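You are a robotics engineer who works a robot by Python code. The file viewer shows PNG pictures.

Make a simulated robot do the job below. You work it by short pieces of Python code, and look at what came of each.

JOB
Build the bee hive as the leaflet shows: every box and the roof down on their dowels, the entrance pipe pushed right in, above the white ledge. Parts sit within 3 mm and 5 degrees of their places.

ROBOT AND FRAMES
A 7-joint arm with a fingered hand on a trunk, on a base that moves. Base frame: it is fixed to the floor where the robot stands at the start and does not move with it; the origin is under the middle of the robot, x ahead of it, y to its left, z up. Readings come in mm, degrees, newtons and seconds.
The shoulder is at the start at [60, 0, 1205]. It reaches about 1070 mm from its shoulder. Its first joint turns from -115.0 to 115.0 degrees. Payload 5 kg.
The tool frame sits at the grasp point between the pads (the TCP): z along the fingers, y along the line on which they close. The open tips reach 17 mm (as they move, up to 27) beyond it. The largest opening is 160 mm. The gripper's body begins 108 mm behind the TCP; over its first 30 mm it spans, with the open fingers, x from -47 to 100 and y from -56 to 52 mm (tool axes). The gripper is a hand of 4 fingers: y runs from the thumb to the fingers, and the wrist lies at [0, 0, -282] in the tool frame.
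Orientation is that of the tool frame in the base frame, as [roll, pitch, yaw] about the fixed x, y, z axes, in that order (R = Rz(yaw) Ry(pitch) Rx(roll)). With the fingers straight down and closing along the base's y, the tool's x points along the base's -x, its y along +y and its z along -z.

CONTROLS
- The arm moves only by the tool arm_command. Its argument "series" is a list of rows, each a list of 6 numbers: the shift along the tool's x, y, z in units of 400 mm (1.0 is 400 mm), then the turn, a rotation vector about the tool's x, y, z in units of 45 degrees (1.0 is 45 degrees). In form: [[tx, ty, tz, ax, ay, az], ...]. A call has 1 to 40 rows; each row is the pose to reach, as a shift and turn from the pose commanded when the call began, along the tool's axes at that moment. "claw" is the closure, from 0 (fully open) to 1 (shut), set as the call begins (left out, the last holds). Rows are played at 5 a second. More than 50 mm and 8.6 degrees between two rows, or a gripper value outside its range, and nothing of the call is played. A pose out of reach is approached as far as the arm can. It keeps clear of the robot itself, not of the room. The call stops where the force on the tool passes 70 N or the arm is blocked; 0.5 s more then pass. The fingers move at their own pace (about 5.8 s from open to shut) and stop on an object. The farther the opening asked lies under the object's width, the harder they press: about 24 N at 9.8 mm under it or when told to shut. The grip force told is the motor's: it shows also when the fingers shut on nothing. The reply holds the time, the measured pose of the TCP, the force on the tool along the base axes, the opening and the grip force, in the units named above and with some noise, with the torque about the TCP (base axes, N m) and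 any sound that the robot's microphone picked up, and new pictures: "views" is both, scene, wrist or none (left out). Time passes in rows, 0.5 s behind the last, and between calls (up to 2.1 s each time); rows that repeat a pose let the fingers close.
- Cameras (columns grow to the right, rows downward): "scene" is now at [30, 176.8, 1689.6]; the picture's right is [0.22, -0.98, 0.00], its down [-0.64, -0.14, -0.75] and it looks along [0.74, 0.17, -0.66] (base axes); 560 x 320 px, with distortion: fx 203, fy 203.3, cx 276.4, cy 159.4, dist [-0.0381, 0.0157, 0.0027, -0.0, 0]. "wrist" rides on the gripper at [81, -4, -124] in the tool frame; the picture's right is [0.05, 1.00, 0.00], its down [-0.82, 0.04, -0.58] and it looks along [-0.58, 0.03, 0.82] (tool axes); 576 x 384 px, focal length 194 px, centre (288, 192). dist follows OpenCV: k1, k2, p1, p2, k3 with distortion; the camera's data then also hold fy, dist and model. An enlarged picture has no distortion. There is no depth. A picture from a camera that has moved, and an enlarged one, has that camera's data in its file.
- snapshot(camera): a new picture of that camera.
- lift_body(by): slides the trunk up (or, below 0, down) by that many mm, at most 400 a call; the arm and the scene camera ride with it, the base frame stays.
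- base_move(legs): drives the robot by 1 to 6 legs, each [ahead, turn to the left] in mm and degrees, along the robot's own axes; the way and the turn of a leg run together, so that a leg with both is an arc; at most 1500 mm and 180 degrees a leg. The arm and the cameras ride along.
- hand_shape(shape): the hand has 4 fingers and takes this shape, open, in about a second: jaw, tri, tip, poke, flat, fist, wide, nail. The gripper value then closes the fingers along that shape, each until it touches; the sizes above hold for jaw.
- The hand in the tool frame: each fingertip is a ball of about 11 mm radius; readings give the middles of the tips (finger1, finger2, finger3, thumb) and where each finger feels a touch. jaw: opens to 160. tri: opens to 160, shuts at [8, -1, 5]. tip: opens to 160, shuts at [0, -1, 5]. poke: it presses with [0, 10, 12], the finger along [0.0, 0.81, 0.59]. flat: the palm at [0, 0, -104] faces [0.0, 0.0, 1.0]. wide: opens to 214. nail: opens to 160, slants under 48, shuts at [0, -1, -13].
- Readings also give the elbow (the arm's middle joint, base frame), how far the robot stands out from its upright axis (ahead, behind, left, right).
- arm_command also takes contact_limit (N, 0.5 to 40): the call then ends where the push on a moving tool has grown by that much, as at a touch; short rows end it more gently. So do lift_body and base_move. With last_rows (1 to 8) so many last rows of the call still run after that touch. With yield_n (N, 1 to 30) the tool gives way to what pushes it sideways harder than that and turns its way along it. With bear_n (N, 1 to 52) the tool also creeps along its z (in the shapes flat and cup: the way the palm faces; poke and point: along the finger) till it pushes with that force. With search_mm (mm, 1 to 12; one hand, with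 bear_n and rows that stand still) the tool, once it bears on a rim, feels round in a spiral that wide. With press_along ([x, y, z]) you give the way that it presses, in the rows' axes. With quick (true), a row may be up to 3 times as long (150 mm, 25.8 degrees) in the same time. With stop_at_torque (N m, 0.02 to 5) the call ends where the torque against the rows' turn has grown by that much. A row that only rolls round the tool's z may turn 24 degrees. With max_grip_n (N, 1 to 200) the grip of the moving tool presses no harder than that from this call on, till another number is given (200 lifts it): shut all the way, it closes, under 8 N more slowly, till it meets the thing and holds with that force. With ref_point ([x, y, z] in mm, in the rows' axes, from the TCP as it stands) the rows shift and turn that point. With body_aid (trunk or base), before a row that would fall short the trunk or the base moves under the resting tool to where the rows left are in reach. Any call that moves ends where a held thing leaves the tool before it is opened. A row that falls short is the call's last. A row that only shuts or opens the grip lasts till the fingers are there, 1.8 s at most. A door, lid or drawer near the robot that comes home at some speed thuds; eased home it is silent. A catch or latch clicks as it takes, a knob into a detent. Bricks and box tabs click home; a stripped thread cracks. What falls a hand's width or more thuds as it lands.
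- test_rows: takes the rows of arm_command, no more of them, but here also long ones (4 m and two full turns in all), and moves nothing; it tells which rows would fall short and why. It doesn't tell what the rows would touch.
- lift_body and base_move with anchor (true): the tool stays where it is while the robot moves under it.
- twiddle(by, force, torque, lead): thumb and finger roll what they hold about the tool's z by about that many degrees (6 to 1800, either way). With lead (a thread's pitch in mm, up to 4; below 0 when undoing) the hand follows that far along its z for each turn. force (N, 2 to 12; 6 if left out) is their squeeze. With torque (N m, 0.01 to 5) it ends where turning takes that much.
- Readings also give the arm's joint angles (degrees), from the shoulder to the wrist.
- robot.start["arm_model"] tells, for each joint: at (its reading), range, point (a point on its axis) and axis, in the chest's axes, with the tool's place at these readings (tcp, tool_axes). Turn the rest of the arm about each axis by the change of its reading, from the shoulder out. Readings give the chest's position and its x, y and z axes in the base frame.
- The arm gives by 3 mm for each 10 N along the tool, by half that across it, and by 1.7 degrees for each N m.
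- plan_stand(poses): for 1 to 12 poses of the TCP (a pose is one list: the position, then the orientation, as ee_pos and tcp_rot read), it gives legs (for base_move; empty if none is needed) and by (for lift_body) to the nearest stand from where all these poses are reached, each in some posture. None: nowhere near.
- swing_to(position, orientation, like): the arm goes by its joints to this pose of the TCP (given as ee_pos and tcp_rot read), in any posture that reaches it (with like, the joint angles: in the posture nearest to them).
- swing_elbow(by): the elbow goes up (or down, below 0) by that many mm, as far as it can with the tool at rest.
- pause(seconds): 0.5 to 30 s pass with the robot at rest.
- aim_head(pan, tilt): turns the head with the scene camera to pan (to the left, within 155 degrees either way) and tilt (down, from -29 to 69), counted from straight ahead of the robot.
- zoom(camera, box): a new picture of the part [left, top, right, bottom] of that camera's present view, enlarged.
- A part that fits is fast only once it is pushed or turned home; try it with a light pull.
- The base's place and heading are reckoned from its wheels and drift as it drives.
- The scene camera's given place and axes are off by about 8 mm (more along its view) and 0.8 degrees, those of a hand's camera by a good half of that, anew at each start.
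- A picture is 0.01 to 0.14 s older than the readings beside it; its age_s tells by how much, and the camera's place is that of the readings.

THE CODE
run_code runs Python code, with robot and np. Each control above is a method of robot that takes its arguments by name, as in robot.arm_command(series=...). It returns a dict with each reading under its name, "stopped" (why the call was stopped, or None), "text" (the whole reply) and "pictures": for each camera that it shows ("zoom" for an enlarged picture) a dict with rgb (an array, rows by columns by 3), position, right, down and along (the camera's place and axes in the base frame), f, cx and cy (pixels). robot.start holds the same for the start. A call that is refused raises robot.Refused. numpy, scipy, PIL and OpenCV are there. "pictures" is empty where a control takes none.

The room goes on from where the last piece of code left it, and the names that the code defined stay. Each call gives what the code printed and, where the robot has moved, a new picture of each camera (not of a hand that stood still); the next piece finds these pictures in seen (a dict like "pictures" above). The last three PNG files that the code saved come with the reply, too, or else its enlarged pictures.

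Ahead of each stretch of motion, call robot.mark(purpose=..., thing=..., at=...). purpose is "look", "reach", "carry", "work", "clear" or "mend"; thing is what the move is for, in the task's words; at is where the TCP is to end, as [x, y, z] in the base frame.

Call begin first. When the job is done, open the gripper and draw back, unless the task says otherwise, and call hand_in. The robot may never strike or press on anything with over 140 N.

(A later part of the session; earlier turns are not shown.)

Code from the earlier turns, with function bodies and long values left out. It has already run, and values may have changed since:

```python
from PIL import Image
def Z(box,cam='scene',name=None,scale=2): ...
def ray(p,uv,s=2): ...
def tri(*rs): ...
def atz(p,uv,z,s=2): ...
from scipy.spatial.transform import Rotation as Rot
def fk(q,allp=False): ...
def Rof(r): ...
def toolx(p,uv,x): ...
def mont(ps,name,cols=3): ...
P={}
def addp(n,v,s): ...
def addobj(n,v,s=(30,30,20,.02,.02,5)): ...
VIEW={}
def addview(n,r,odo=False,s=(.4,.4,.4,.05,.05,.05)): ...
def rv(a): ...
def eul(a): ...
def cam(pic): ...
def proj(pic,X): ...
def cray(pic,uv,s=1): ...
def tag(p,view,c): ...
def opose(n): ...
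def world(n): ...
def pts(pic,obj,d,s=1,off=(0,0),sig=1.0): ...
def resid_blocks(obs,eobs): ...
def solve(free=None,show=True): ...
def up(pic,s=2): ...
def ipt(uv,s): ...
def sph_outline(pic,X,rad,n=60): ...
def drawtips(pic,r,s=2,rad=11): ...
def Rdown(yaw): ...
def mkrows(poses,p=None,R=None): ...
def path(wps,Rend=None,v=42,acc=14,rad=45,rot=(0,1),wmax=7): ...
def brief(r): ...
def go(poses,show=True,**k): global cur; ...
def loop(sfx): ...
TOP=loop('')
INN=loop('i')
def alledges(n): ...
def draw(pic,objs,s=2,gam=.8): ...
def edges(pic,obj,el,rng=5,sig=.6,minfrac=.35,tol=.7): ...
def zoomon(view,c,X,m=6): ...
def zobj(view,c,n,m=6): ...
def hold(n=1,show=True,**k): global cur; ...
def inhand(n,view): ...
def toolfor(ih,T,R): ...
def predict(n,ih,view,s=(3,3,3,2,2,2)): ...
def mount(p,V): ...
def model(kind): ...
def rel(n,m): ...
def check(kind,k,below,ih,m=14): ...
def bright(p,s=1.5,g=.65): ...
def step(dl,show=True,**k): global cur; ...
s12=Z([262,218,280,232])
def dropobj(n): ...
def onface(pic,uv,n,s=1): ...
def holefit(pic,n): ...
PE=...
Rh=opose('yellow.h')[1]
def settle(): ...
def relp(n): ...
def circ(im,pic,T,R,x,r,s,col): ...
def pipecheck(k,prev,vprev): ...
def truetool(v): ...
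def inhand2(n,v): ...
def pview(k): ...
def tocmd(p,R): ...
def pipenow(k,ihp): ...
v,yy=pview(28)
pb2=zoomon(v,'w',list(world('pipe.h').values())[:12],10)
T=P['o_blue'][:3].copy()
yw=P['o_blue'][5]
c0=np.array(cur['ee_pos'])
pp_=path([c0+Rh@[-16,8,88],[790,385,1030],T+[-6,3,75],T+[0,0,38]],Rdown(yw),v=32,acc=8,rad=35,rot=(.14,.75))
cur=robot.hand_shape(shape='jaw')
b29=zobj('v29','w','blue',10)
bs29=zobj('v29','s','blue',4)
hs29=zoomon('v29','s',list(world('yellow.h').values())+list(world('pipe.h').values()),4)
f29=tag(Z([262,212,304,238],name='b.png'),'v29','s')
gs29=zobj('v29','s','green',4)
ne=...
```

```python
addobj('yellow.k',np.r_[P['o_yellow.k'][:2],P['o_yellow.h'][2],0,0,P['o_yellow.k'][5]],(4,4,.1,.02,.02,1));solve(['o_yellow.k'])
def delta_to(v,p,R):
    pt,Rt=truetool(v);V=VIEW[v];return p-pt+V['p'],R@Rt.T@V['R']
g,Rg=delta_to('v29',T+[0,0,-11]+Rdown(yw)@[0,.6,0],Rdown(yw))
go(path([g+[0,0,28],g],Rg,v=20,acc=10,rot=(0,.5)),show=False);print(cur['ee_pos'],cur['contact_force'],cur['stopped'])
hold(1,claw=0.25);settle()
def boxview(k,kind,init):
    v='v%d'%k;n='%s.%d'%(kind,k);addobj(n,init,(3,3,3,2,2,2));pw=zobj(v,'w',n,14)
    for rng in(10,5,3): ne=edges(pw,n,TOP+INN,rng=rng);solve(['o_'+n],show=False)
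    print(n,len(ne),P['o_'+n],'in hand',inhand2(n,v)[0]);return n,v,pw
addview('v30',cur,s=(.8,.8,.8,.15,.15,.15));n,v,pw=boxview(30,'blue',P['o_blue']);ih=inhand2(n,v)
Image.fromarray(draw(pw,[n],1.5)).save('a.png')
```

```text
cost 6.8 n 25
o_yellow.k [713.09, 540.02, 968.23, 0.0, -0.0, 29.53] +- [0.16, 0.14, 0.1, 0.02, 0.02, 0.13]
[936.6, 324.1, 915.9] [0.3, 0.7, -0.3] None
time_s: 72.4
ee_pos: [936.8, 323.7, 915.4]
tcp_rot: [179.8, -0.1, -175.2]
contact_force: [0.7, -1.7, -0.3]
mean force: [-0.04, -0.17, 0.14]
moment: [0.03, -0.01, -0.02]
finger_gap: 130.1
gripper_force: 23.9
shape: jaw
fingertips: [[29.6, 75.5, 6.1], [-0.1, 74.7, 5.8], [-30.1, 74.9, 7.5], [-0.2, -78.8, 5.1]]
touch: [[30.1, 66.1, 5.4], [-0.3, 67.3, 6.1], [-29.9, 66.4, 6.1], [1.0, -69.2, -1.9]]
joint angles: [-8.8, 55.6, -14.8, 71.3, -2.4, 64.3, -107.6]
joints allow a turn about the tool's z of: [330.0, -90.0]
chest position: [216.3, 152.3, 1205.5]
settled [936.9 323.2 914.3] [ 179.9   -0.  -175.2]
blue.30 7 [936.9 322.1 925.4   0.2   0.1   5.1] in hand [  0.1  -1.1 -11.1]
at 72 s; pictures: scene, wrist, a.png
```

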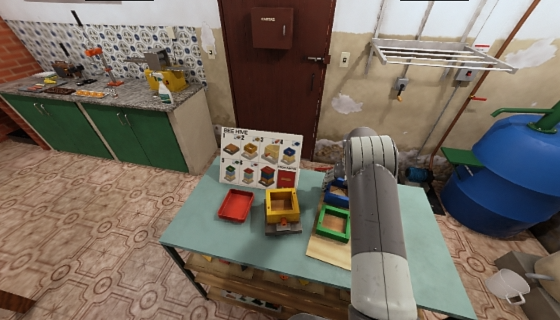

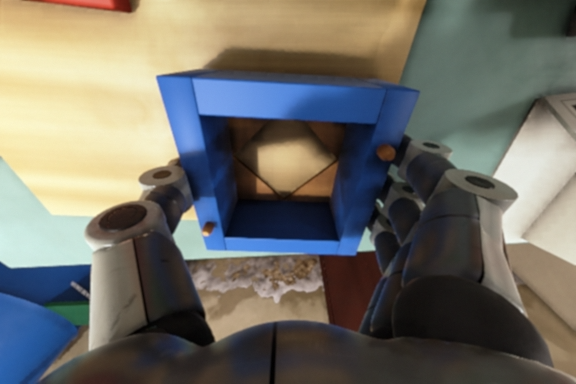

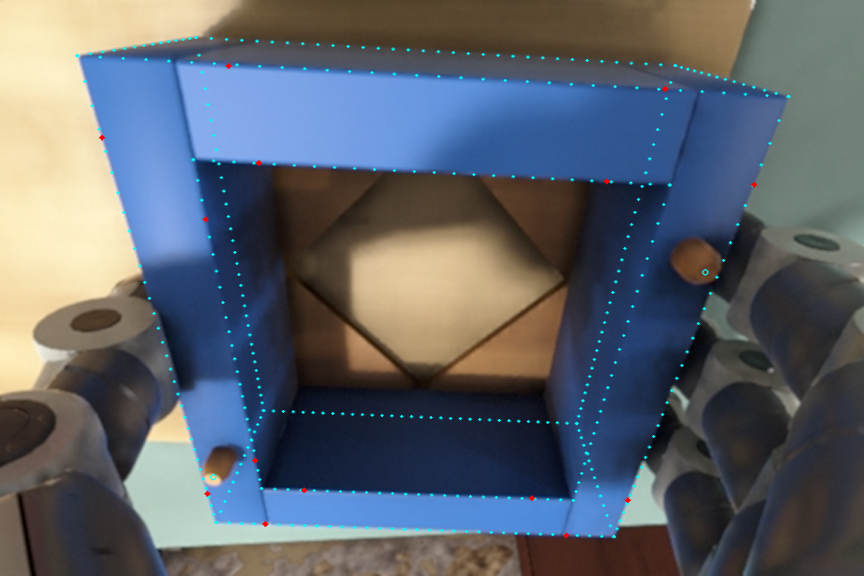

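```python
HK={'yellow':'Hy','blue':'Hb','green':'Hg','roof':'Hr'}
addp('Hb',P['Hy'][0],.2)
def seat(n,v,below):
    Bp,BR=opose(below);return delta_to(v,*toolfor(inhand2(n,v),Bp+[0,0,P[HK[n.split('.')[0]]][0]],BR))
tp,tR=seat(n,v,'yellow.k');c0=np.array(cur['ee_pos']);print(tp)
robot.mark(purpose='carry',thing='blue box',at=tp.tolist())
go(path([c0+[-6,0,125],[785,400,1068],tp+[0,0,52],tp+[0,0,17]],tR,v=36,acc=9,rad=45,rot=(.2,.85)));settle()
def hover(k,kind,below,ih):
    v='v%d'%k;addview(v,cur,s=(.8,.8,.8,.15,.15,.15));V=VIEW[v]
    n,v,pw=boxview(k,kind,np.r_[V['p']+V['R']@ih[0],Rot.from_matrix(V['R']@ih[1]).as_euler('xyz',degrees=True)])
    ps=zoomon(v,'s',list(world(n).values())+list(world(below).values()),3);rel(n,below)
    return n,v,pw,ps
n,v,pw,ps=hover(31,'blue','yellow.k',ih)
w_=world('yellow.k');pf=zoomon(v,'w',[w_[k] for k in('FL','FR','FLb','FRb')],16);sf=zoomon(v,'s',[w_[k] for k in('FL','FR','FLb','FRb')]+[world(n)['FL']],2)
mont([draw(pw,[n,'yellow.k'],1.5),draw(ps,[n,'yellow.k'],1.5),draw(pf,[n,'yellow.k'],1.5),draw(sf,[n,'yellow.k'],1.5)],'a.png',2)
```

```text
[ 712.7  541.  1016. ]
time_s: 76.1
ee_pos: [711.9, 540.9, 1035.4]
tcp_rot: [179.9, -0.2, -150.5]
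contact_force: [0.4, 0.3, -3.3]
moment: [0.0, 0.06, 0.0]
finger_gap: 130.1
gripper_force: 23.8
shape: jaw
fingertips: [[29.6, 75.5, 6.1], [-0.1, 74.7, 5.8], [-30.1, 74.9, 7.5], [-0.2, -78.8, 5.1]]
touch: [[30.2, 67.2, 5.6], [0.3, 67.8, 6.0], [-29.5, 67.7, 5.7], [-0.1, -68.8, -1.6]]
joint angles: [-33.8, 31.4, -8.3, 94.5, -11.8, 63.9, -100.3]
joints allow a turn about the tool's z of: [360.0, -100.0]
chest position: [216.1, 152.9, 1204.5]
settled [ 710.8  541.4 1035.9] [ 179.9   -0.1 -150.5]
blue.31 8 [ 711.2  540.6 1047.    -0.1    0.3   29.7] in hand [  0.1  -0.8 -11.1]
blue.31 on yellow.k rpy [-0.07, 0.28, 0.2] holes minus dowels L,R: [[-1.86, 1.25, 19.98], [-1.45, 1.49, 19.8]]
at 76 s; pictures: scene, wrist, a.png
```

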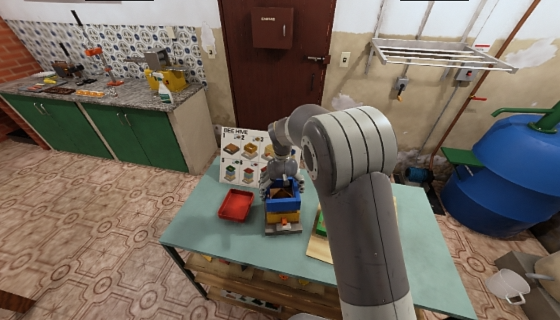

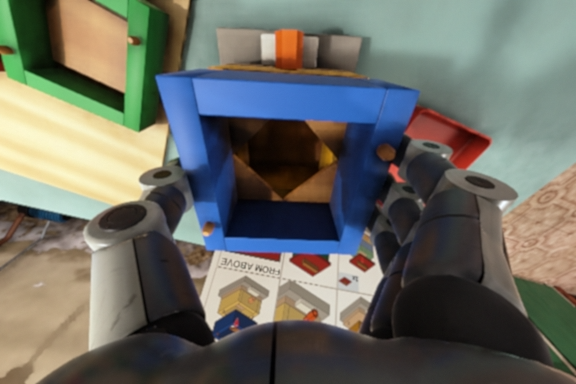

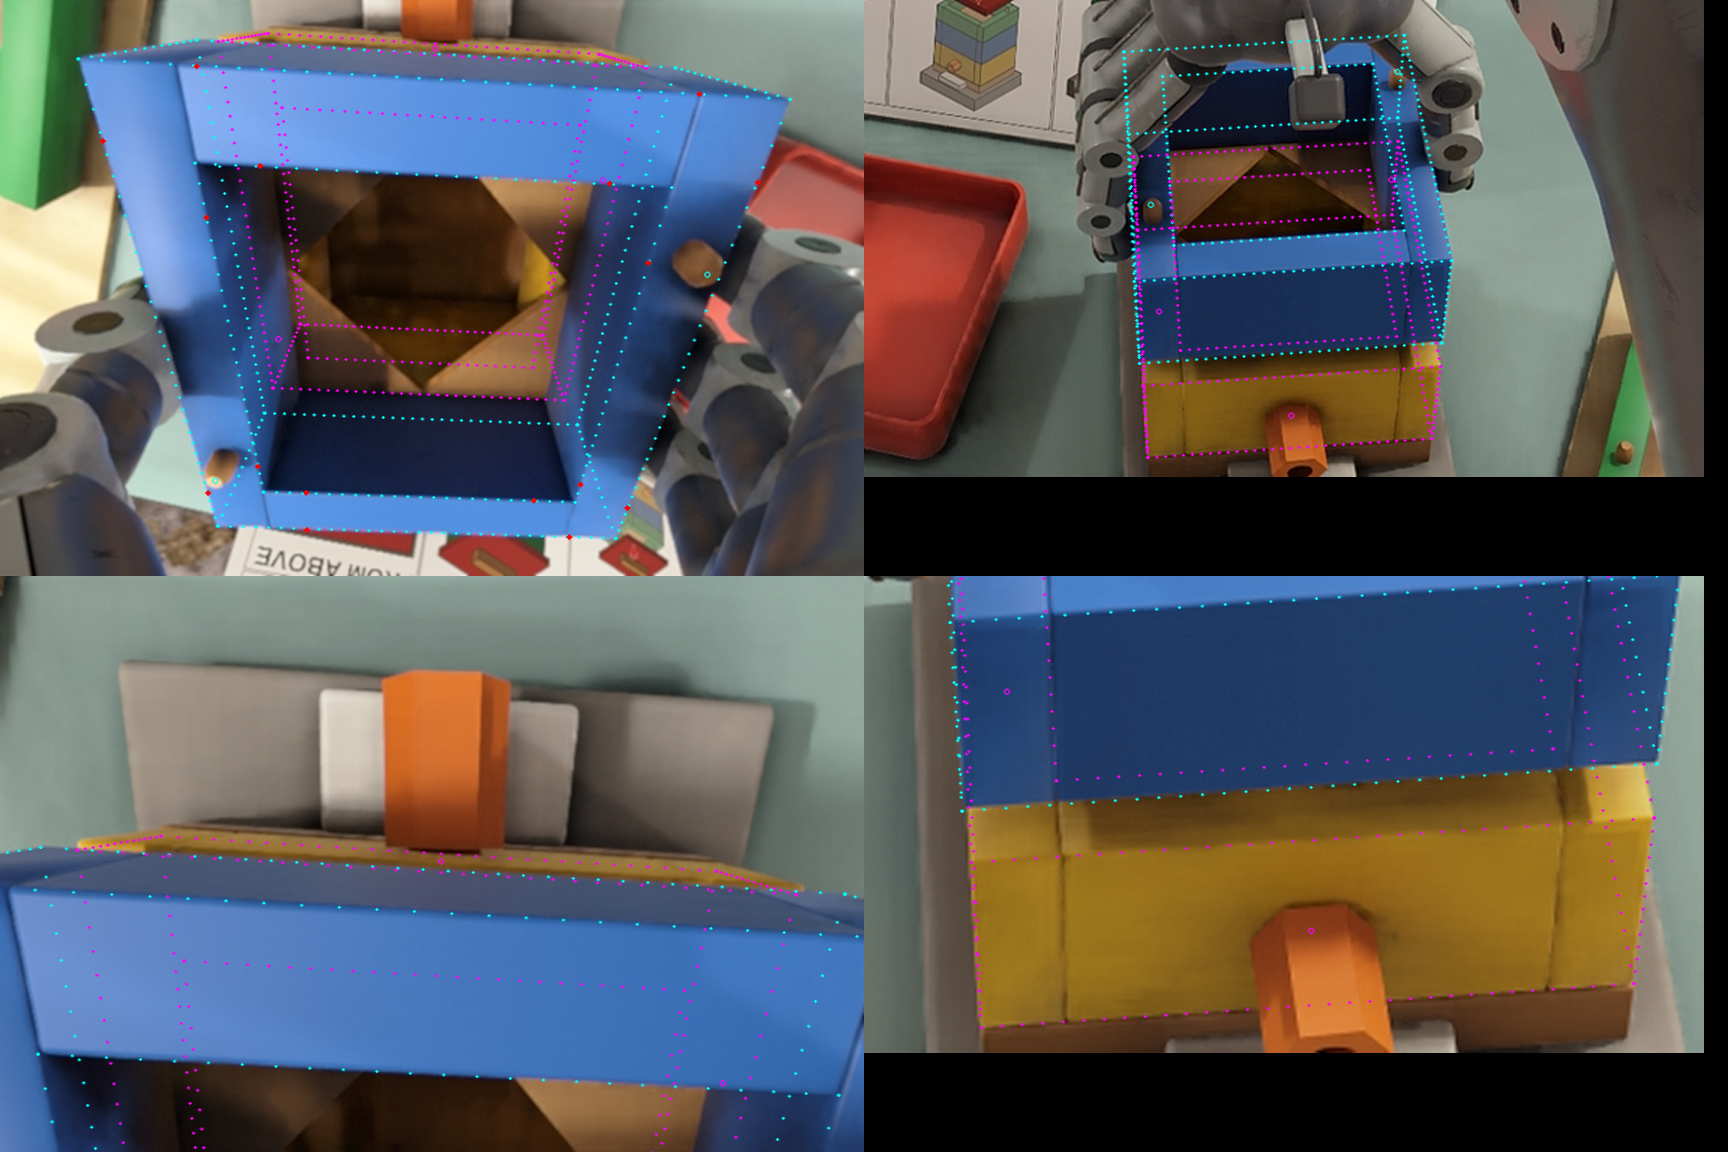

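```python
FRONT=[('FL','FR'),('FLb','FRb'),('FL','FLb'),('FR','FRb')]
print(edges(sf,n,FRONT,rng=5,sig=.8),edges(sf,'yellow.k',FRONT,rng=4,sig=.8));edges(ps,n,[('FL','FR'),('FR','BR'),('FLi','FRi'),('FRi','BRi')],rng=3)
pts(pf,'yellow.k',dict(FR=(77,845),FL=(805,887)),1.5,off=(0,576),sig=1)
g31=zobj(v,'w','green',4);print(edges(g31,'green',TOP+INN,rng=5,sig=1))
solve(['o_'+n,'vw_'+v,'vs_'+v],show=['o_'+n,'vw_'+v,'vs_'+v]);rel(n,'yellow.k')
tp,tR=seat(n,v,'yellow.k');ih=inhand2(n,v);print(tp)
go([(tp+[0,0,h],tR) for h in (14.5,11,8.5,6,3.5,1,-1.5,-4,-6)],contact_limit=12);settle()
n,v,pw,ps=hover(32,'blue','yellow.k',ih)
sf=zoomon(v,'s',[w_[k] for k in('FL','FR','FLb','FRb')]+[world(n)['FL']],2)
mont([draw(pw,[n,'yellow.k'],1.5),bright(sf)],'a.png',2)
```

```text
[('FL', 'FR'), ('FLb', 'FRb'), ('FL', 'FLb'), ('FR', 'FRb')] [('FL', 'FR'), ('FLb', 'FRb'), ('FL', 'FLb'), ('FR', 'FRb')]
[('FR', 'BR'), ('BR', 'BL'), ('BL', 'FL'), ('FRi', 'BRi'), ('BRi', 'BLi'), ('BLi', 'FLi')]
cost 29.9 n 63
o_blue.31 [712.5, 540.41, 1046.01, 0.11, 0.26, 29.78] +- [0.21, 0.16, 0.34, 0.17, 0.14, 0.09]
vw_v31 [-0.93, -0.88, 1.09, -0.04, -0.07, -0.03] +- [0.36, 0.22, 0.28, 0.05, 0.1, 0.06]
vs_v31 [-0.0, -0.11, -0.07, -0.02, 0.0, -0.01] +- [0.26, 0.25, 0.28, 0.02, 0.02, 0.03]
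blue.31 on yellow.k rpy [0.11, 0.26, 0.25] holes minus dowels L,R: [[-0.84, 0.59, 19.17], [-0.33, 0.9, 18.62]]
[ 711.5  541.  1017. ]
time_s: 78.6
ee_pos: [712.3, 541.9, 1017.3]
tcp_rot: [179.9, 0.3, -150.8]
contact_force: [-1.0, -0.9, -1.2]
moment: [0.04, 0.09, 0.05]
finger_gap: 129.3
gripper_force: 23.7
shape: jaw
fingertips: [[30.6, 73.6, 5.8], [0.1, 73.6, 7.0], [-29.7, 73.9, 5.5], [-0.1, -79.6, 5.2]]
touch: [[30.1, 65.4, 6.3], [0.2, 66.0, 5.5], [-30.3, 66.2, 5.4], [-0.6, -70.6, -3.1]]
joint angles: [-33.5, 32.6, -7.8, 95.6, -10.8, 60.7, -99.0]
joints allow a turn about the tool's z of: [360.0, -100.0]
chest position: [216.0, 152.7, 1204.4]
stopped in row 9: the force on the tool changed by as much as was asked; the commanded pose now lies on the row's line, as far along as the tool got
settled [ 712.   541.3 1018. ] [ 179.8    0.3 -150.8]
blue.32 8 [ 712.6  540.  1029.4   -0.     0.1   29.4] in hand [  0.   -1.4 -11.4]
blue.32 on yellow.k rpy [-0.05, 0.1, -0.1] holes minus dowels L,R: [[-0.38, 0.25, 2.3], [-0.59, 0.12, 2.27]]
at 79 s; pictures: scene, wrist, a.png
```

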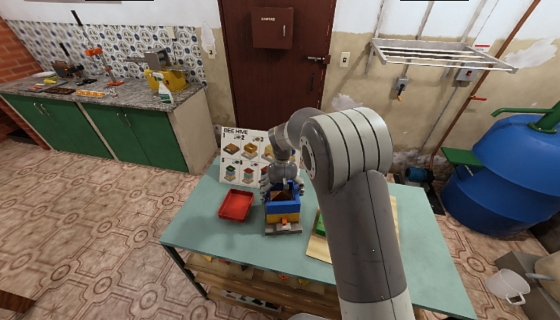

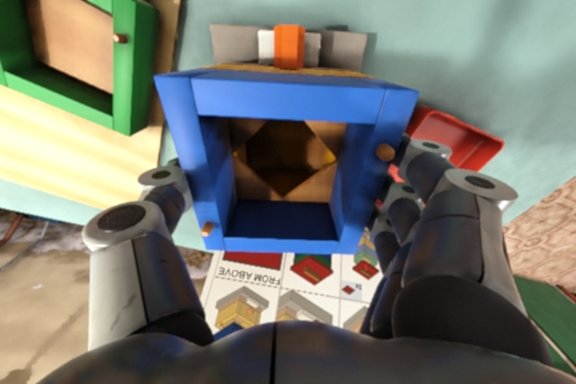

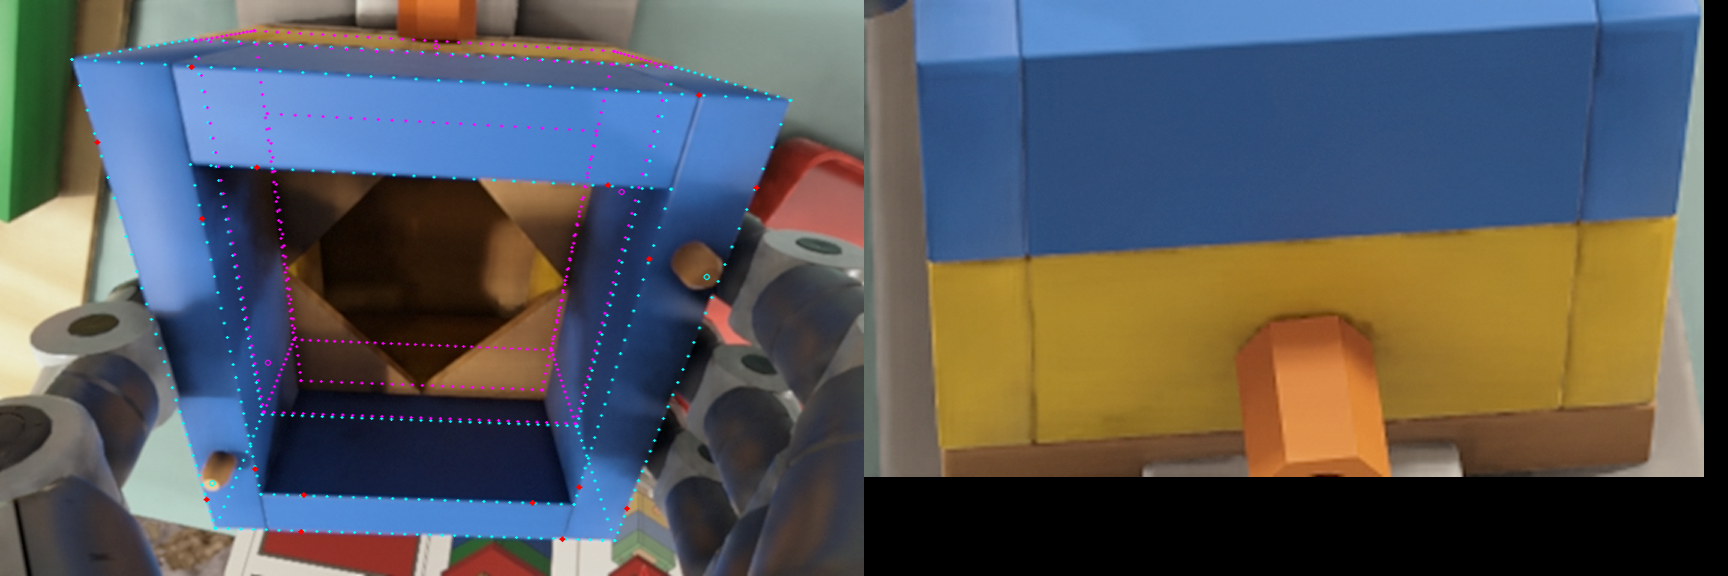

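```python
robot.mark(purpose='work',thing='blue box',at=(tp-[0,0,1]).tolist())
step([[0,0,-4],[0,0,-8],[0,0,-10]]);settle()
def seatcheck(k,kind,below,ih):
    n,v,pw,ps=hover(k,kind,below,ih);addp('vs_'+v,[0]*6,[1,1,1,.1,.1,.1]);addp('vw_'+v,[0]*6,[1.5,1.5,1.5,.2,.2,.2]);w_=world(below)
    sf=zoomon(v,'s',[w_[k] for k in('FL','FR','FLb','FRb')]+[world(n)['FL']],2)
    edges(sf,n,FRONT,rng=7,sig=.8);edges(sf,below,FRONT[1:],rng=7,sig=.8);solve(['o_'+n,'vw_'+v,'vs_'+v],show=False);rel(n,below)
    mont([draw(sf,[n,below],1.5),bright(sf)],'a.png',2);return n,v
n,v=seatcheck(33,'blue','yellow.k',ih)
```

```text
time_s: 79.7
ee_pos: [712.2, 542.3, 1015.5]
tcp_rot: [179.7, 0.4, -150.7]
contact_force: [-2.3, 0.1, 19.8]
moment: [0.15, 0.13, 0.02]
finger_gap: 128.7
gripper_force: 21.5
shape: jaw
fingertips: [[30.6, 73.6, 5.8], [0.1, 73.6, 7.0], [-29.7, 73.9, 5.5], [0.1, -79.9, 3.7]]
touch: [[29.9, 65.3, 5.8], [-1.1, 66.3, 6.6], [-30.0, 66.5, 5.9], [0.0, -69.9, -1.0]]
joint angles: [-33.4, 32.8, -7.7, 95.6, -10.7, 60.2, -98.8]
joints allow a turn about the tool's z of: [360.0, -100.0]
chest position: [214.9, 152.2, 1204.7]
settled [ 711.8  541.4 1016.3] [ 179.8    0.6 -150.8]
blue.33 8 [ 712.4  540.  1028.6    0.1    0.1   29.5] in hand [  0.   -1.5 -12.3]
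blue.33 on yellow.k rpy [0.06, 0.09, -0.03] holes minus dowels L,R: [[-0.63, 0.37, 1.58], [-0.7, 0.33, 1.36]]
blue.33 on yellow.k rpy [0.06, 0.09, -0.05] holes minus dowels L,R: [[-0.15, 0.1, 1.87], [-0.24, 0.04, 1.63]]
at 80 s; pictures: scene, wrist, a.png
```

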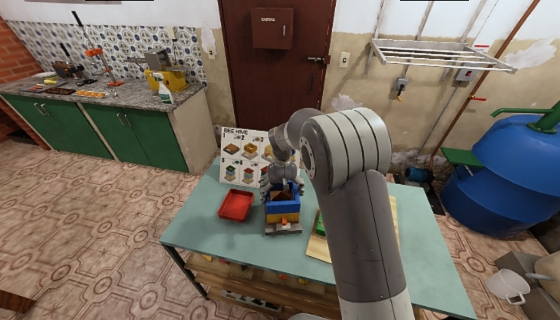

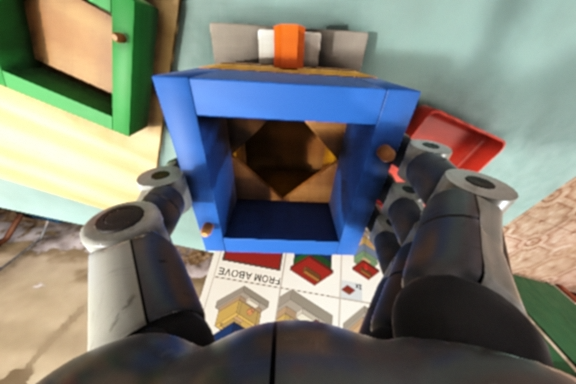

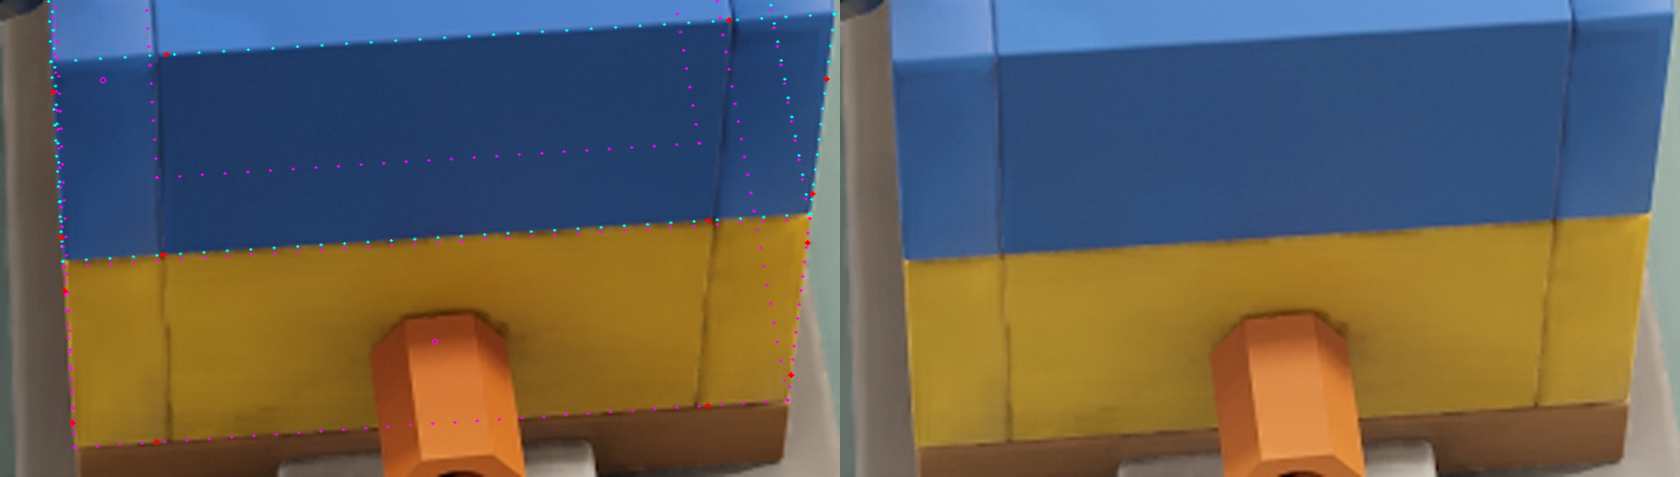

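```python
addobj('blue.k',np.r_[P['o_blue.33'][:3],0,0,P['o_blue.33'][5]],(2,2,.7,.02,.02,1))
T=P['o_green'][:3].copy();yw=P['o_green'][5];c0=np.array(cur['ee_pos']);R_=Rof(cur)
robot.mark(purpose='clear',thing='blue box',at=(c0+[0,0,60]).tolist())
go([(c0+[-.5,0,h],R_) for h in (6,9,10,11)],claw=0.08,show=False);print(cur['finger_gap'],cur['contact_force']);settle()
robot.mark(purpose='reach',thing='green box',at=(T+[0,0,-9]).tolist())
pp_=path([c0+[0,0,72],[748,355,1085],T+[0,2,110],T+[0,1,38]],Rdown(yw),v=36,acc=9,rad=30,rot=(.15,.7))
go(pp_);settle()
addview('v34',cur,s=(.8,.8,.8,.15,.15,.15));g34=zobj('v34','w','green',10);gs34=zobj('v34','s','green',4);hs34=zoomon('v34','s',list(world('yellow.k').values())+list(world('blue.k').values())+list(world('pipe.h').values()),3);hw34=zoomon('v34','w',list(world('yellow.k').values()),3)
mont([draw(g34,['green'],1.5),draw(gs34,['green'],1.5),draw(hs34,['blue.k'],1.5),draw(hw34,['yellow.k'],1.5)],'a.png',2)
```

```text
143.9 [-0.2, 0.2, -0.5]
settled [ 711.9  540.5 1016.3] [-179.7    0.1 -150.7]
time_s: 84.2
ee_pos: [757.9, 308.9, 943.8]
tcp_rot: [179.9, 0.1, -175.3]
contact_force: [-0.1, 0.2, 1.2]
moment: [0.01, 0.04, -0.03]
finger_gap: 143.9
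gripper_force: 0.1
shape: jaw
fingertips: [[30.2, 85.2, 6.4], [-0.2, 85.4, 6.3], [-30.1, 84.3, 6.1], [-0.5, -87.0, 4.6]]
joint angles: [-15.0, 31.8, -14.1, 111.7, 0.7, 43.9, -99.8]
joints allow a turn about the tool's z of: [350.0, -110.0]
chest position: [215.8, 153.1, 1204.7]
settled [758.1 308.5 944.7] [ 179.9    0.  -175.2]
at 84 s; pictures: scene, wrist, a.png
```

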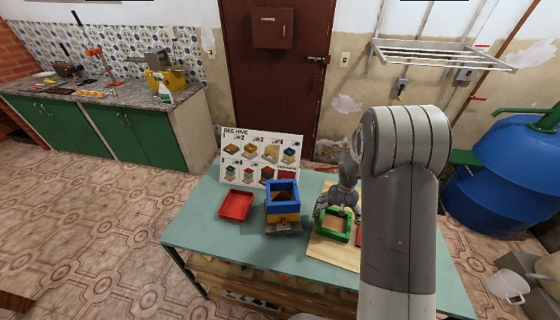

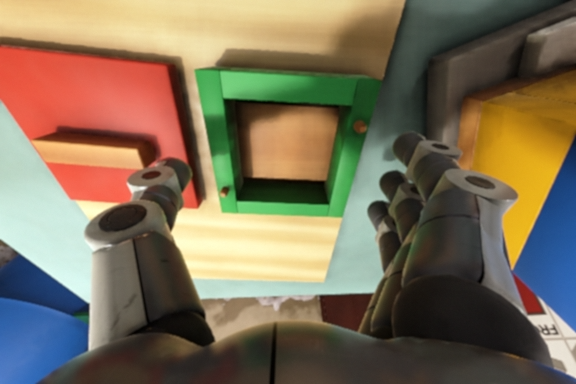

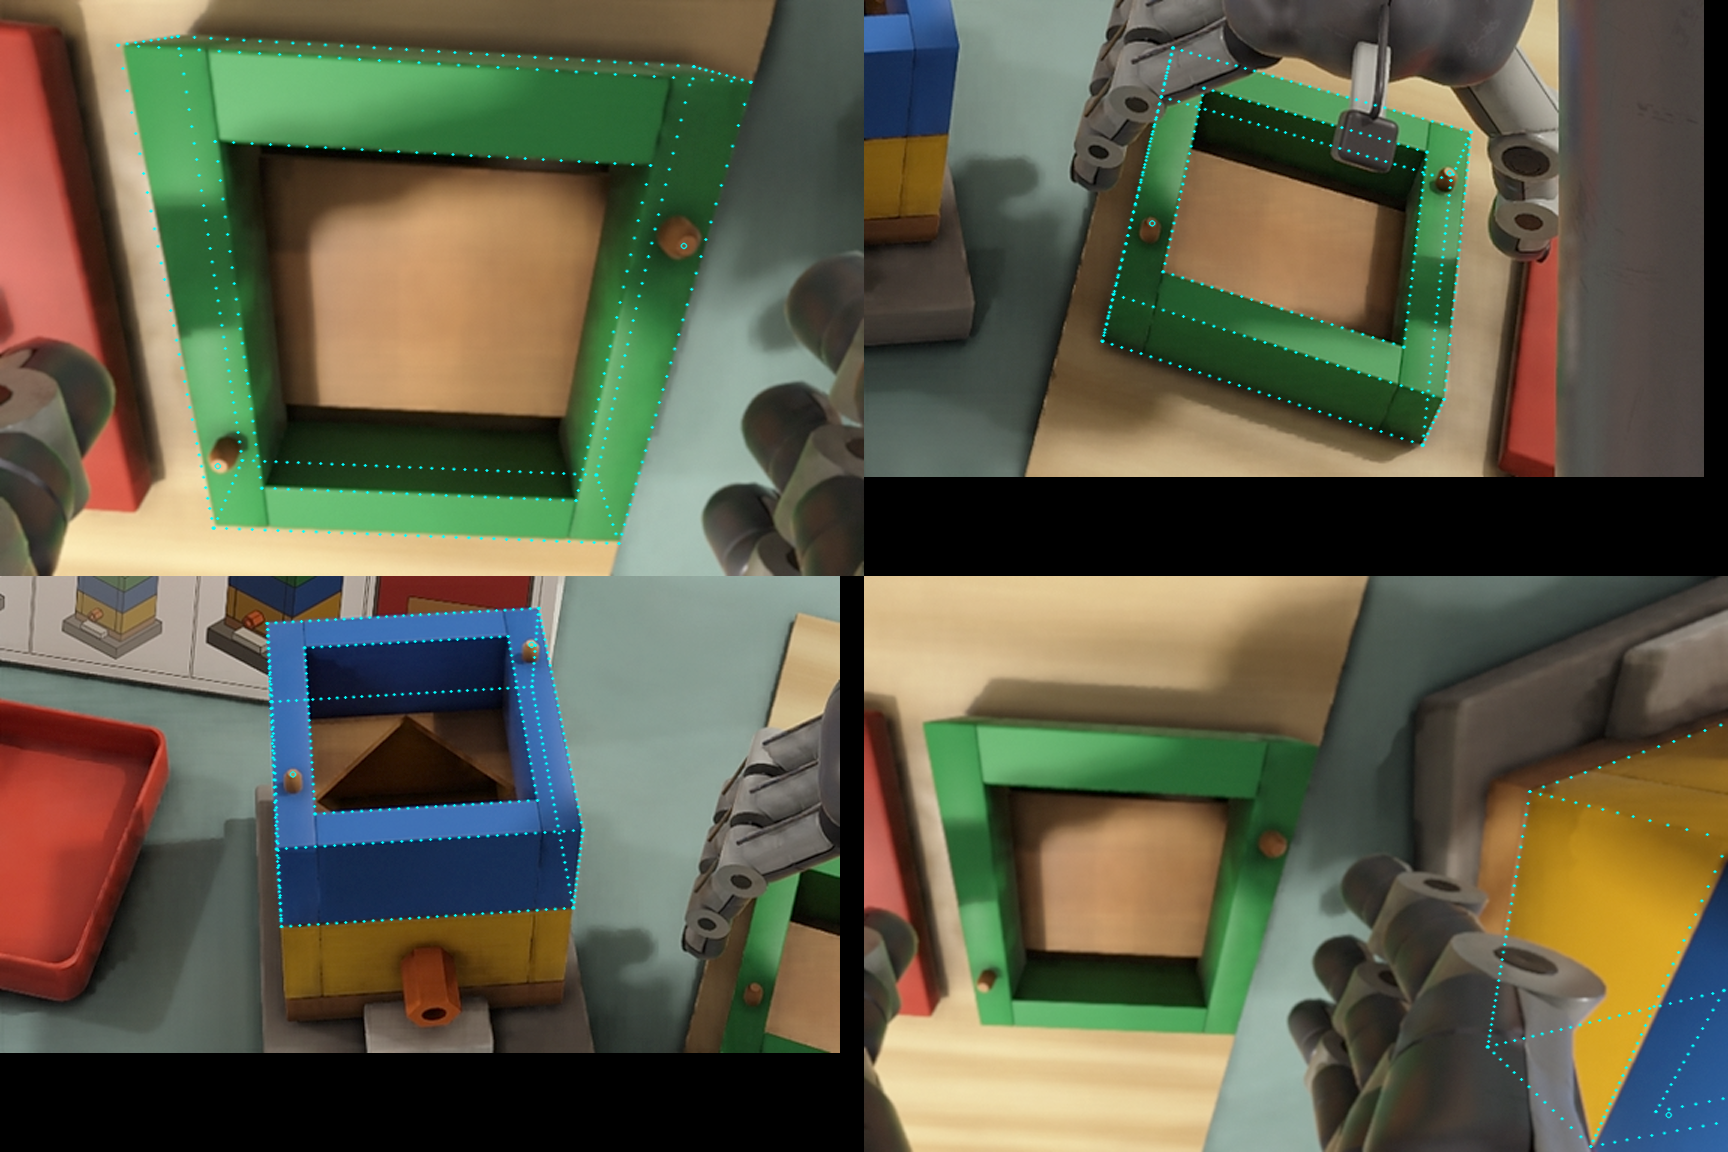

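```python
edges(g34,'green',TOP+INN,rng=4);edges(gs34,'green',TOP+INN,rng=3);edges(hs34,'blue.k',TOP+INN,rng=3);edges(hs34,'yellow.k',FRONT[1:],rng=3)
solve(['vw_v34','vs_v34','o_blue.k'],show=['vw_v34','vs_v34','o_blue.k'])
side=Z([470,90,576,270],'wrist')
g,Rg=delta_to('v34',T+[0,0,-10]+Rdown(yw)@[0,1,0],Rdown(yw))
go(path([g+[0,0,28],g],Rg,v=20,acc=10,rot=(0,.5)),show=False);print(cur['ee_pos'],cur['contact_force'],cur['stopped'],cur.get('touch'))
hold(1,claw=0.25);settle()
addview('v35',cur,s=(.8,.8,.8,.15,.15,.15));n,v,pw=boxview(35,'green',P['o_green']);ih=inhand2(n,v)
mont([draw(pw,[n],1.5),bright(side)],'a.png',2)
```

```text
cost 18.2 n 61
vw_v34 [0.19, -0.37, -0.52, 0.06, -0.07, 0.01] +- [0.32, 0.41, 0.26, 0.12, 0.11, 0.08]
vs_v34 [0.01, -0.09, -0.12, -0.01, 0.01, 0.0] +- [0.26, 0.26, 0.28, 0.02, 0.02, 0.02]
o_blue.k [713.1, 540.02, 1028.83, 0.0, 0.0, 29.46] +- [0.51, 0.28, 0.6, 0.02, 0.02, 0.16]
[757.6, 307.8, 895.1] [0.3, -0.1, -0.3] None None
time_s: 86.6
ee_pos: [757.8, 307.9, 895.5]
tcp_rot: [180.0, 0.1, -175.2]
contact_force: [0.7, -0.1, 1.9]
mean force: [-0.21, -0.65, 1.28]
moment: [0.04, 0.05, 0.0]
finger_gap: 133.5
gripper_force: 24.3
shape: jaw
fingertips: [[29.9, 75.8, 6.7], [0.6, 76.1, 7.1], [-30.4, 75.8, 7.7], [0.1, -77.9, 5.7]]
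touch: [[29.3, 67.5, 7.3], [-0.6, 68.1, 7.0], [-29.6, 68.4, 7.8], [-0.4, -68.5, 2.0]]
joint angles: [-14.3, 37.3, -13.1, 111.7, 5.1, 37.6, -100.2]
joints allow a turn about the tool's z of: [340.0, -120.0]
chest position: [215.8, 153.0, 1204.3]
settled [756.4 309.3 897.6] [-179.9    0.1 -175.1]
green.35 7 [756.1 309.7 907.4   0.1   0.1   5. ] in hand [ 0.2  0.4 -9.8]
at 87 s; pictures: scene, wrist, a.png
```

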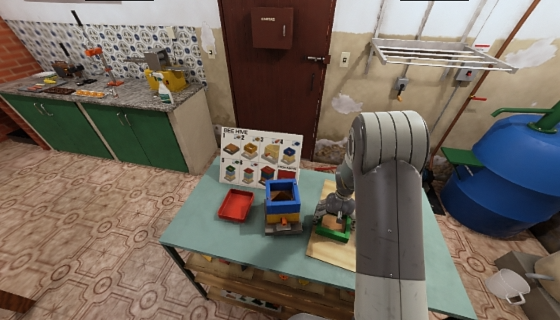

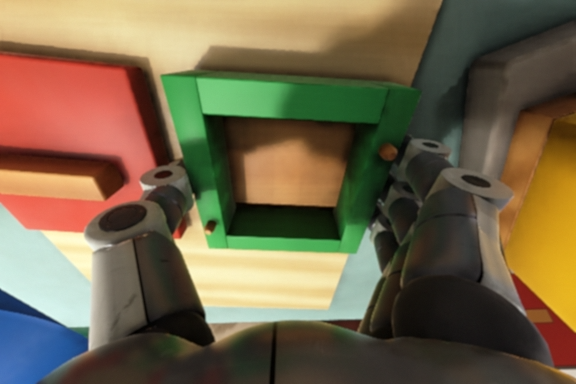

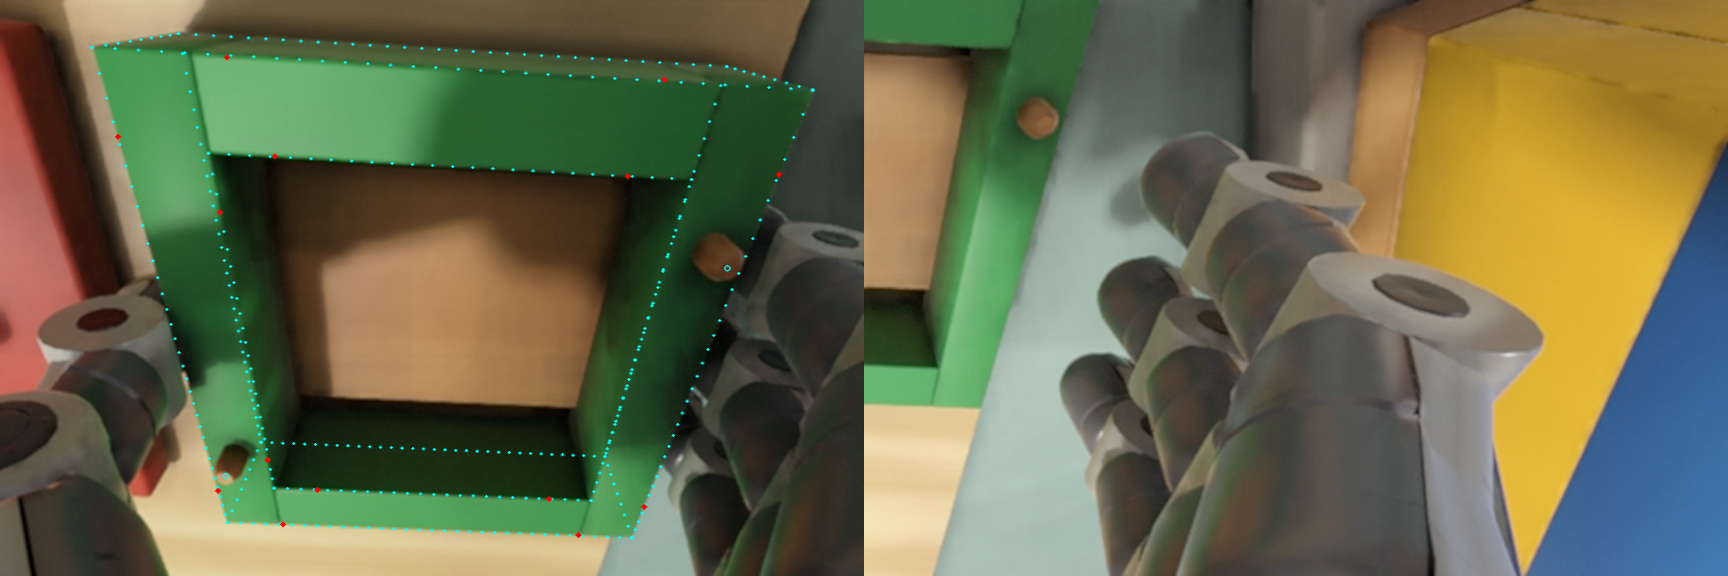

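```python
addp('Hg',39.6,.2);addp('Hb',59.6,.2)
tp,tR=seat(n,v,'blue.k');c0=np.array(cur['ee_pos']);print(tp)
robot.mark(purpose='carry',thing='green box',at=tp.tolist())
go(path([[c0[0]-2,c0[1]+5,1112],tp+[0,0,50],tp+[0,0,16]],tR,v=36,acc=9,rad=45,rot=(.3,.85)));settle()
def refine(k,kind,below,ih):
    n,v,pw,ps=hover(k,kind,below,ih);w_=world(below)
    pf=zoomon(v,'w',[w_[k] for k in('FL','FR','FLb','FRb')],16);sf=zoomon(v,'s',[w_[k] for k in('FL','FR','FLb','FRb')]+[world(n)['FL'],world(n)['FR']],2)
    print(len(edges(sf,n,FRONT,rng=7,sig=.8)),len(edges(sf,below,FRONT,rng=4,sig=.8)));edges(ps,n,[('FL','FR'),('FR','BR'),('FLi','FRi'),('FRi','BRi')],rng=4)
    solve(['o_'+n,'vw_'+v,'vs_'+v],show=['o_'+n,'vw_'+v,'vs_'+v]);rel(n,below)
    mont([draw(p,[n,below],1.5) for p in (pw,ps,pf,sf)],'a.png',2);return n,v,pf
n,v,pf=refine(36,'green','blue.k',ih)
```

```text
[ 713.6  539.8 1058.6]
time_s: 90.2
ee_pos: [712.8, 538.1, 1074.8]
tcp_rot: [180.0, 0.3, -150.4]
contact_force: [-0.6, 0.6, -1.8]
moment: [0.01, 0.0, 0.01]
finger_gap: 132.2
gripper_force: 24.5
shape: jaw
fingertips: [[29.9, 75.8, 6.7], [0.6, 76.1, 7.1], [-30.4, 75.8, 7.7], [0.1, -77.9, 5.7]]
touch: [[29.6, 67.1, 7.1], [-0.4, 68.0, 6.5], [-30.3, 68.4, 7.1], [-0.6, -67.6, 1.5]]
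joint angles: [-33.2, 28.4, -7.9, 93.2, -14.3, 68.7, -101.6]
joints allow a turn about the tool's z of: [360.0, -80.0]
chest position: [215.8, 153.2, 1204.4]
settled [ 713.5  537.8 1074. ] [ 179.9    0.2 -150.3]
green.36 7 [ 713.2  537.9 1083.8    0.2    0.1   29.8] in hand [ 0.2  0.2 -9.8]
green.36 on blue.k rpy [0.18, 0.05, 0.3] holes minus dowels L,R: [[-1.28, -2.01, 15.58], [-0.67, -1.65, 15.15]]
4 4
cost 31.0 n 45
o_green.36 [713.16, 538.11, 1083.6, 0.26, -0.02, 29.87] +- [0.42, 0.22, 0.54, 0.2, 0.17, 0.13]
vw_v36 [0.01, 0.15, 0.21, -0.02, -0.03, -0.08] +- [0.48, 0.37, 0.55, 0.13, 0.13, 0.12]
vs_v36 [-0.07, -0.03, -0.13, -0.01, 0.02, -0.0] +- [0.26, 0.25, 0.28, 0.02, 0.02, 0.03]
green.36 on blue.k rpy [0.26, -0.03, 0.41] holes minus dowels L,R: [[-1.29, -1.76, 15.42], [-0.45, -1.26, 14.91]]
at 90 s; pictures: scene, wrist, a.png
```

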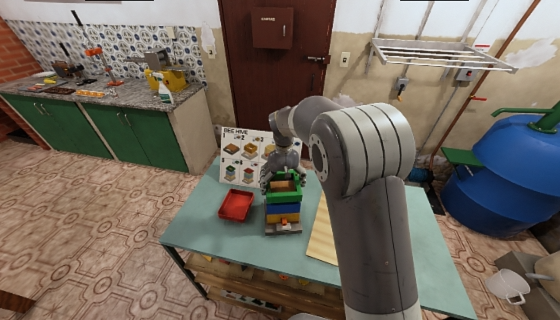

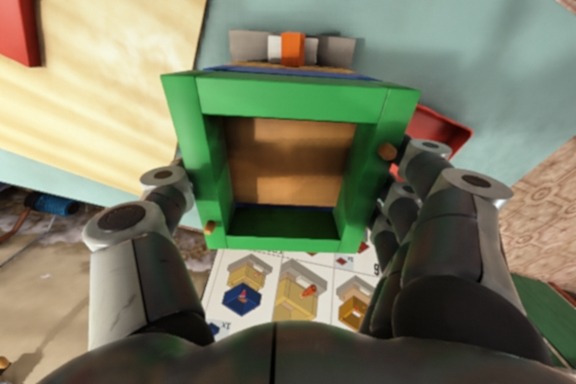

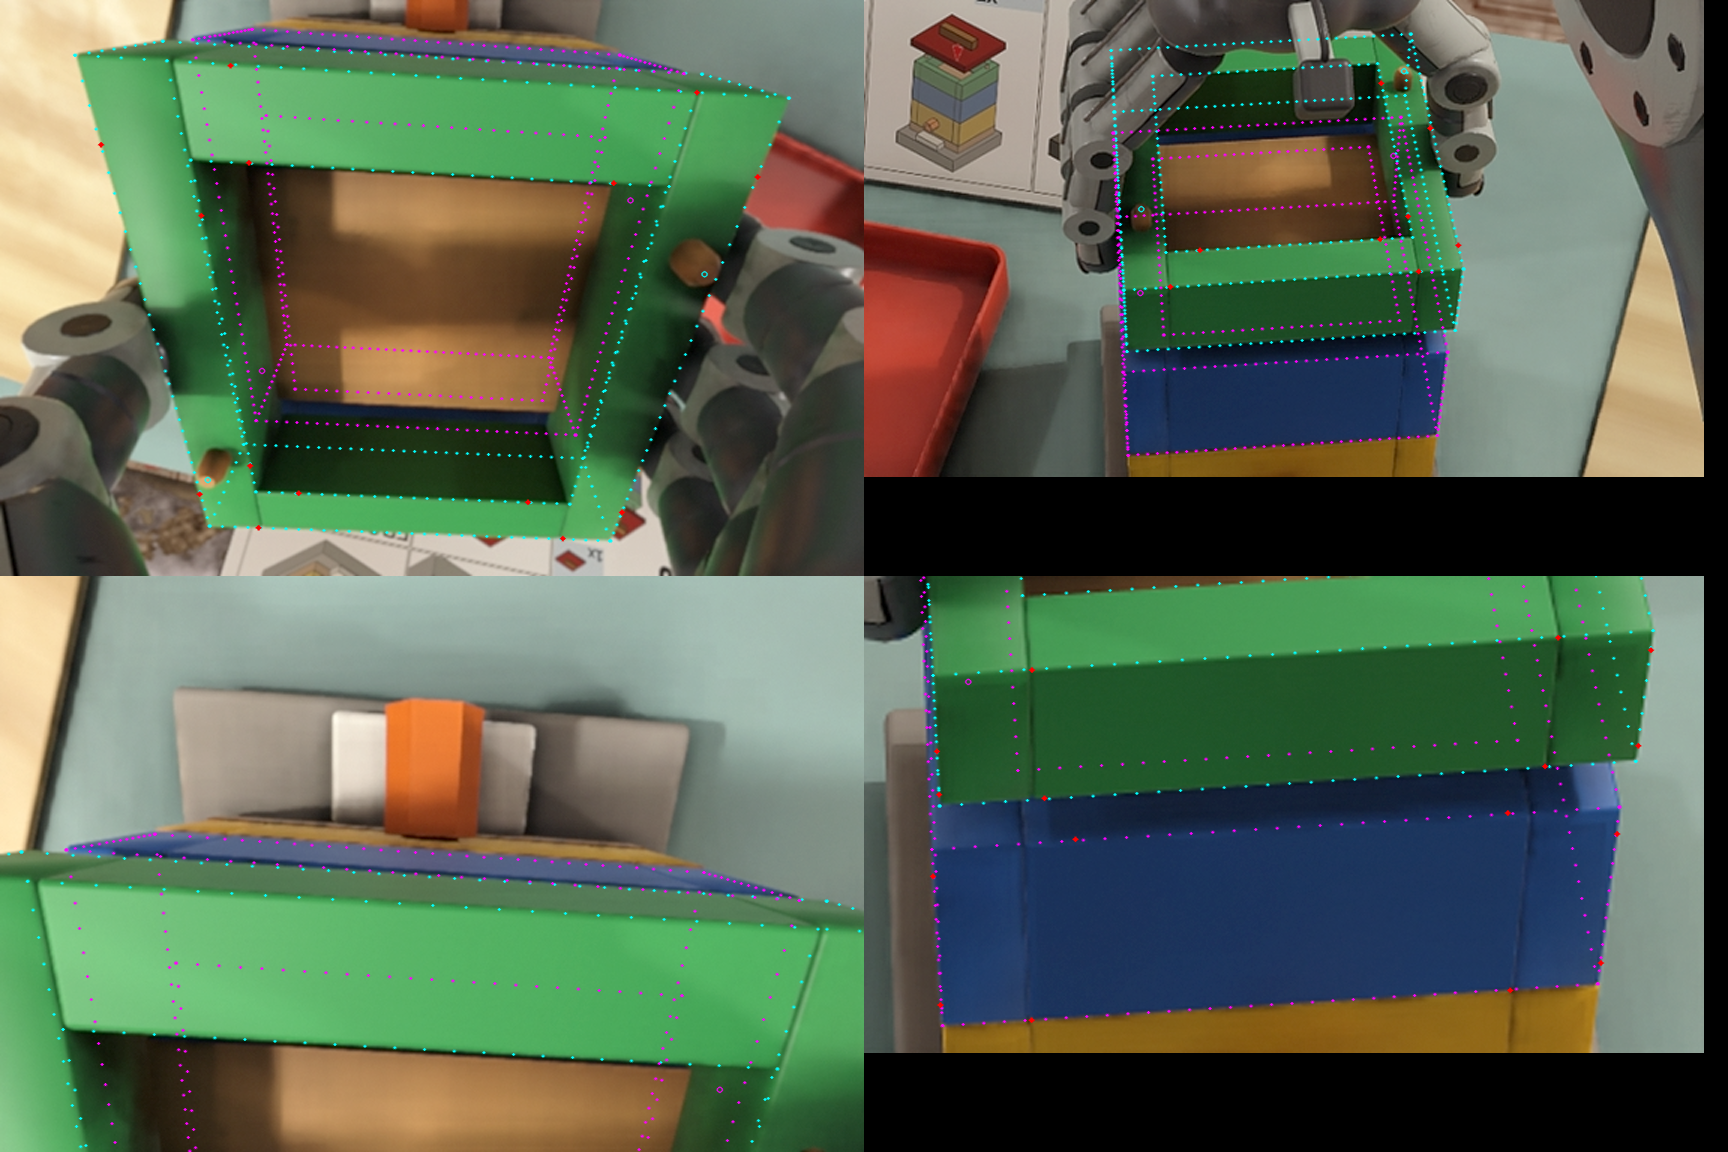

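```python
tp,tR=seat(n,v,'blue.k');ih=inhand2(n,v);print(tp)
go([(tp+[0,0,h],tR) for h in (13,10.5,8,5.5,3,0.5,-2,-4.5)],contact_limit=12)
if cur['ee_pos'][2]<tp[2]+3:
    robot.mark(purpose='work',thing='green box',at=(tp-[0,0,1]).tolist())
    d=(20-cur['contact_force'][2])*0.46;step([[0,0,-d*.5],[0,0,-d]])
settle();n,v=seatcheck(37,'green','blue.k',ih)
```

```text
[ 713.5  539.6 1058.8]
time_s: 92.0
ee_pos: [713.3, 539.1, 1058.9]
tcp_rot: [-179.9, 0.3, -150.7]
contact_force: [-0.9, -1.2, 6.3]
moment: [0.07, 0.11, 0.04]
finger_gap: 132.0
gripper_force: 24.0
shape: jaw
fingertips: [[29.9, 75.8, 6.7], [0.6, 76.1, 7.1], [-30.4, 75.8, 7.7], [0.1, -77.9, 5.7]]
touch: [[30.1, 68.1, 6.6], [0.7, 68.0, 7.5], [-30.0, 68.5, 6.8], [0.6, -68.0, 1.6]]
joint angles: [-33.2, 29.7, -7.7, 93.7, -13.7, 66.5, -100.3]
joints allow a turn about the tool's z of: [360.0, -80.0]
chest position: [215.3, 152.7, 1204.6]
time_s: 92.6
ee_pos: [713.5, 540.3, 1057.2]
tcp_rot: [-179.9, 0.6, -150.7]
contact_force: [-1.3, -1.9, 18.3]
moment: [0.03, 0.08, 0.11]
finger_gap: 131.6
gripper_force: 23.9
shape: jaw
fingertips: [[29.9, 75.8, 6.7], [-0.4, 75.3, 6.3], [-30.4, 75.8, 7.7], [0.1, -77.7, 4.5]]
touch: [[30.6, 68.4, 6.7], [0.3, 68.5, 5.5], [-29.9, 68.7, 6.8], [-0.5, -67.6, 1.2]]
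joint angles: [-33.2, 29.8, -7.6, 93.7, -13.6, 66.0, -100.1]
joints allow a turn about the tool's z of: [360.0, -90.0]
chest position: [216.3, 151.1, 1205.4]
settled [ 714.6  540.2 1057.4] [-179.9    0.4 -150.6]
green.37 7 [ 714.5  540.1 1068.2    0.1    0.2   29.5] in hand [  0.1  -0.1 -10.8]
green.37 on blue.k rpy [0.12, 0.19, 0.01] holes minus dowels L,R: [[1.1, -0.57, -0.03], [1.12, -0.55, -0.51]]
green.37 on blue.k rpy [0.04, 0.05, -0.04] holes minus dowels L,R: [[0.98, -0.69, -0.62], [0.89, -0.74, -0.76]]
at 93 s; pictures: scene, wrist, a.png
```

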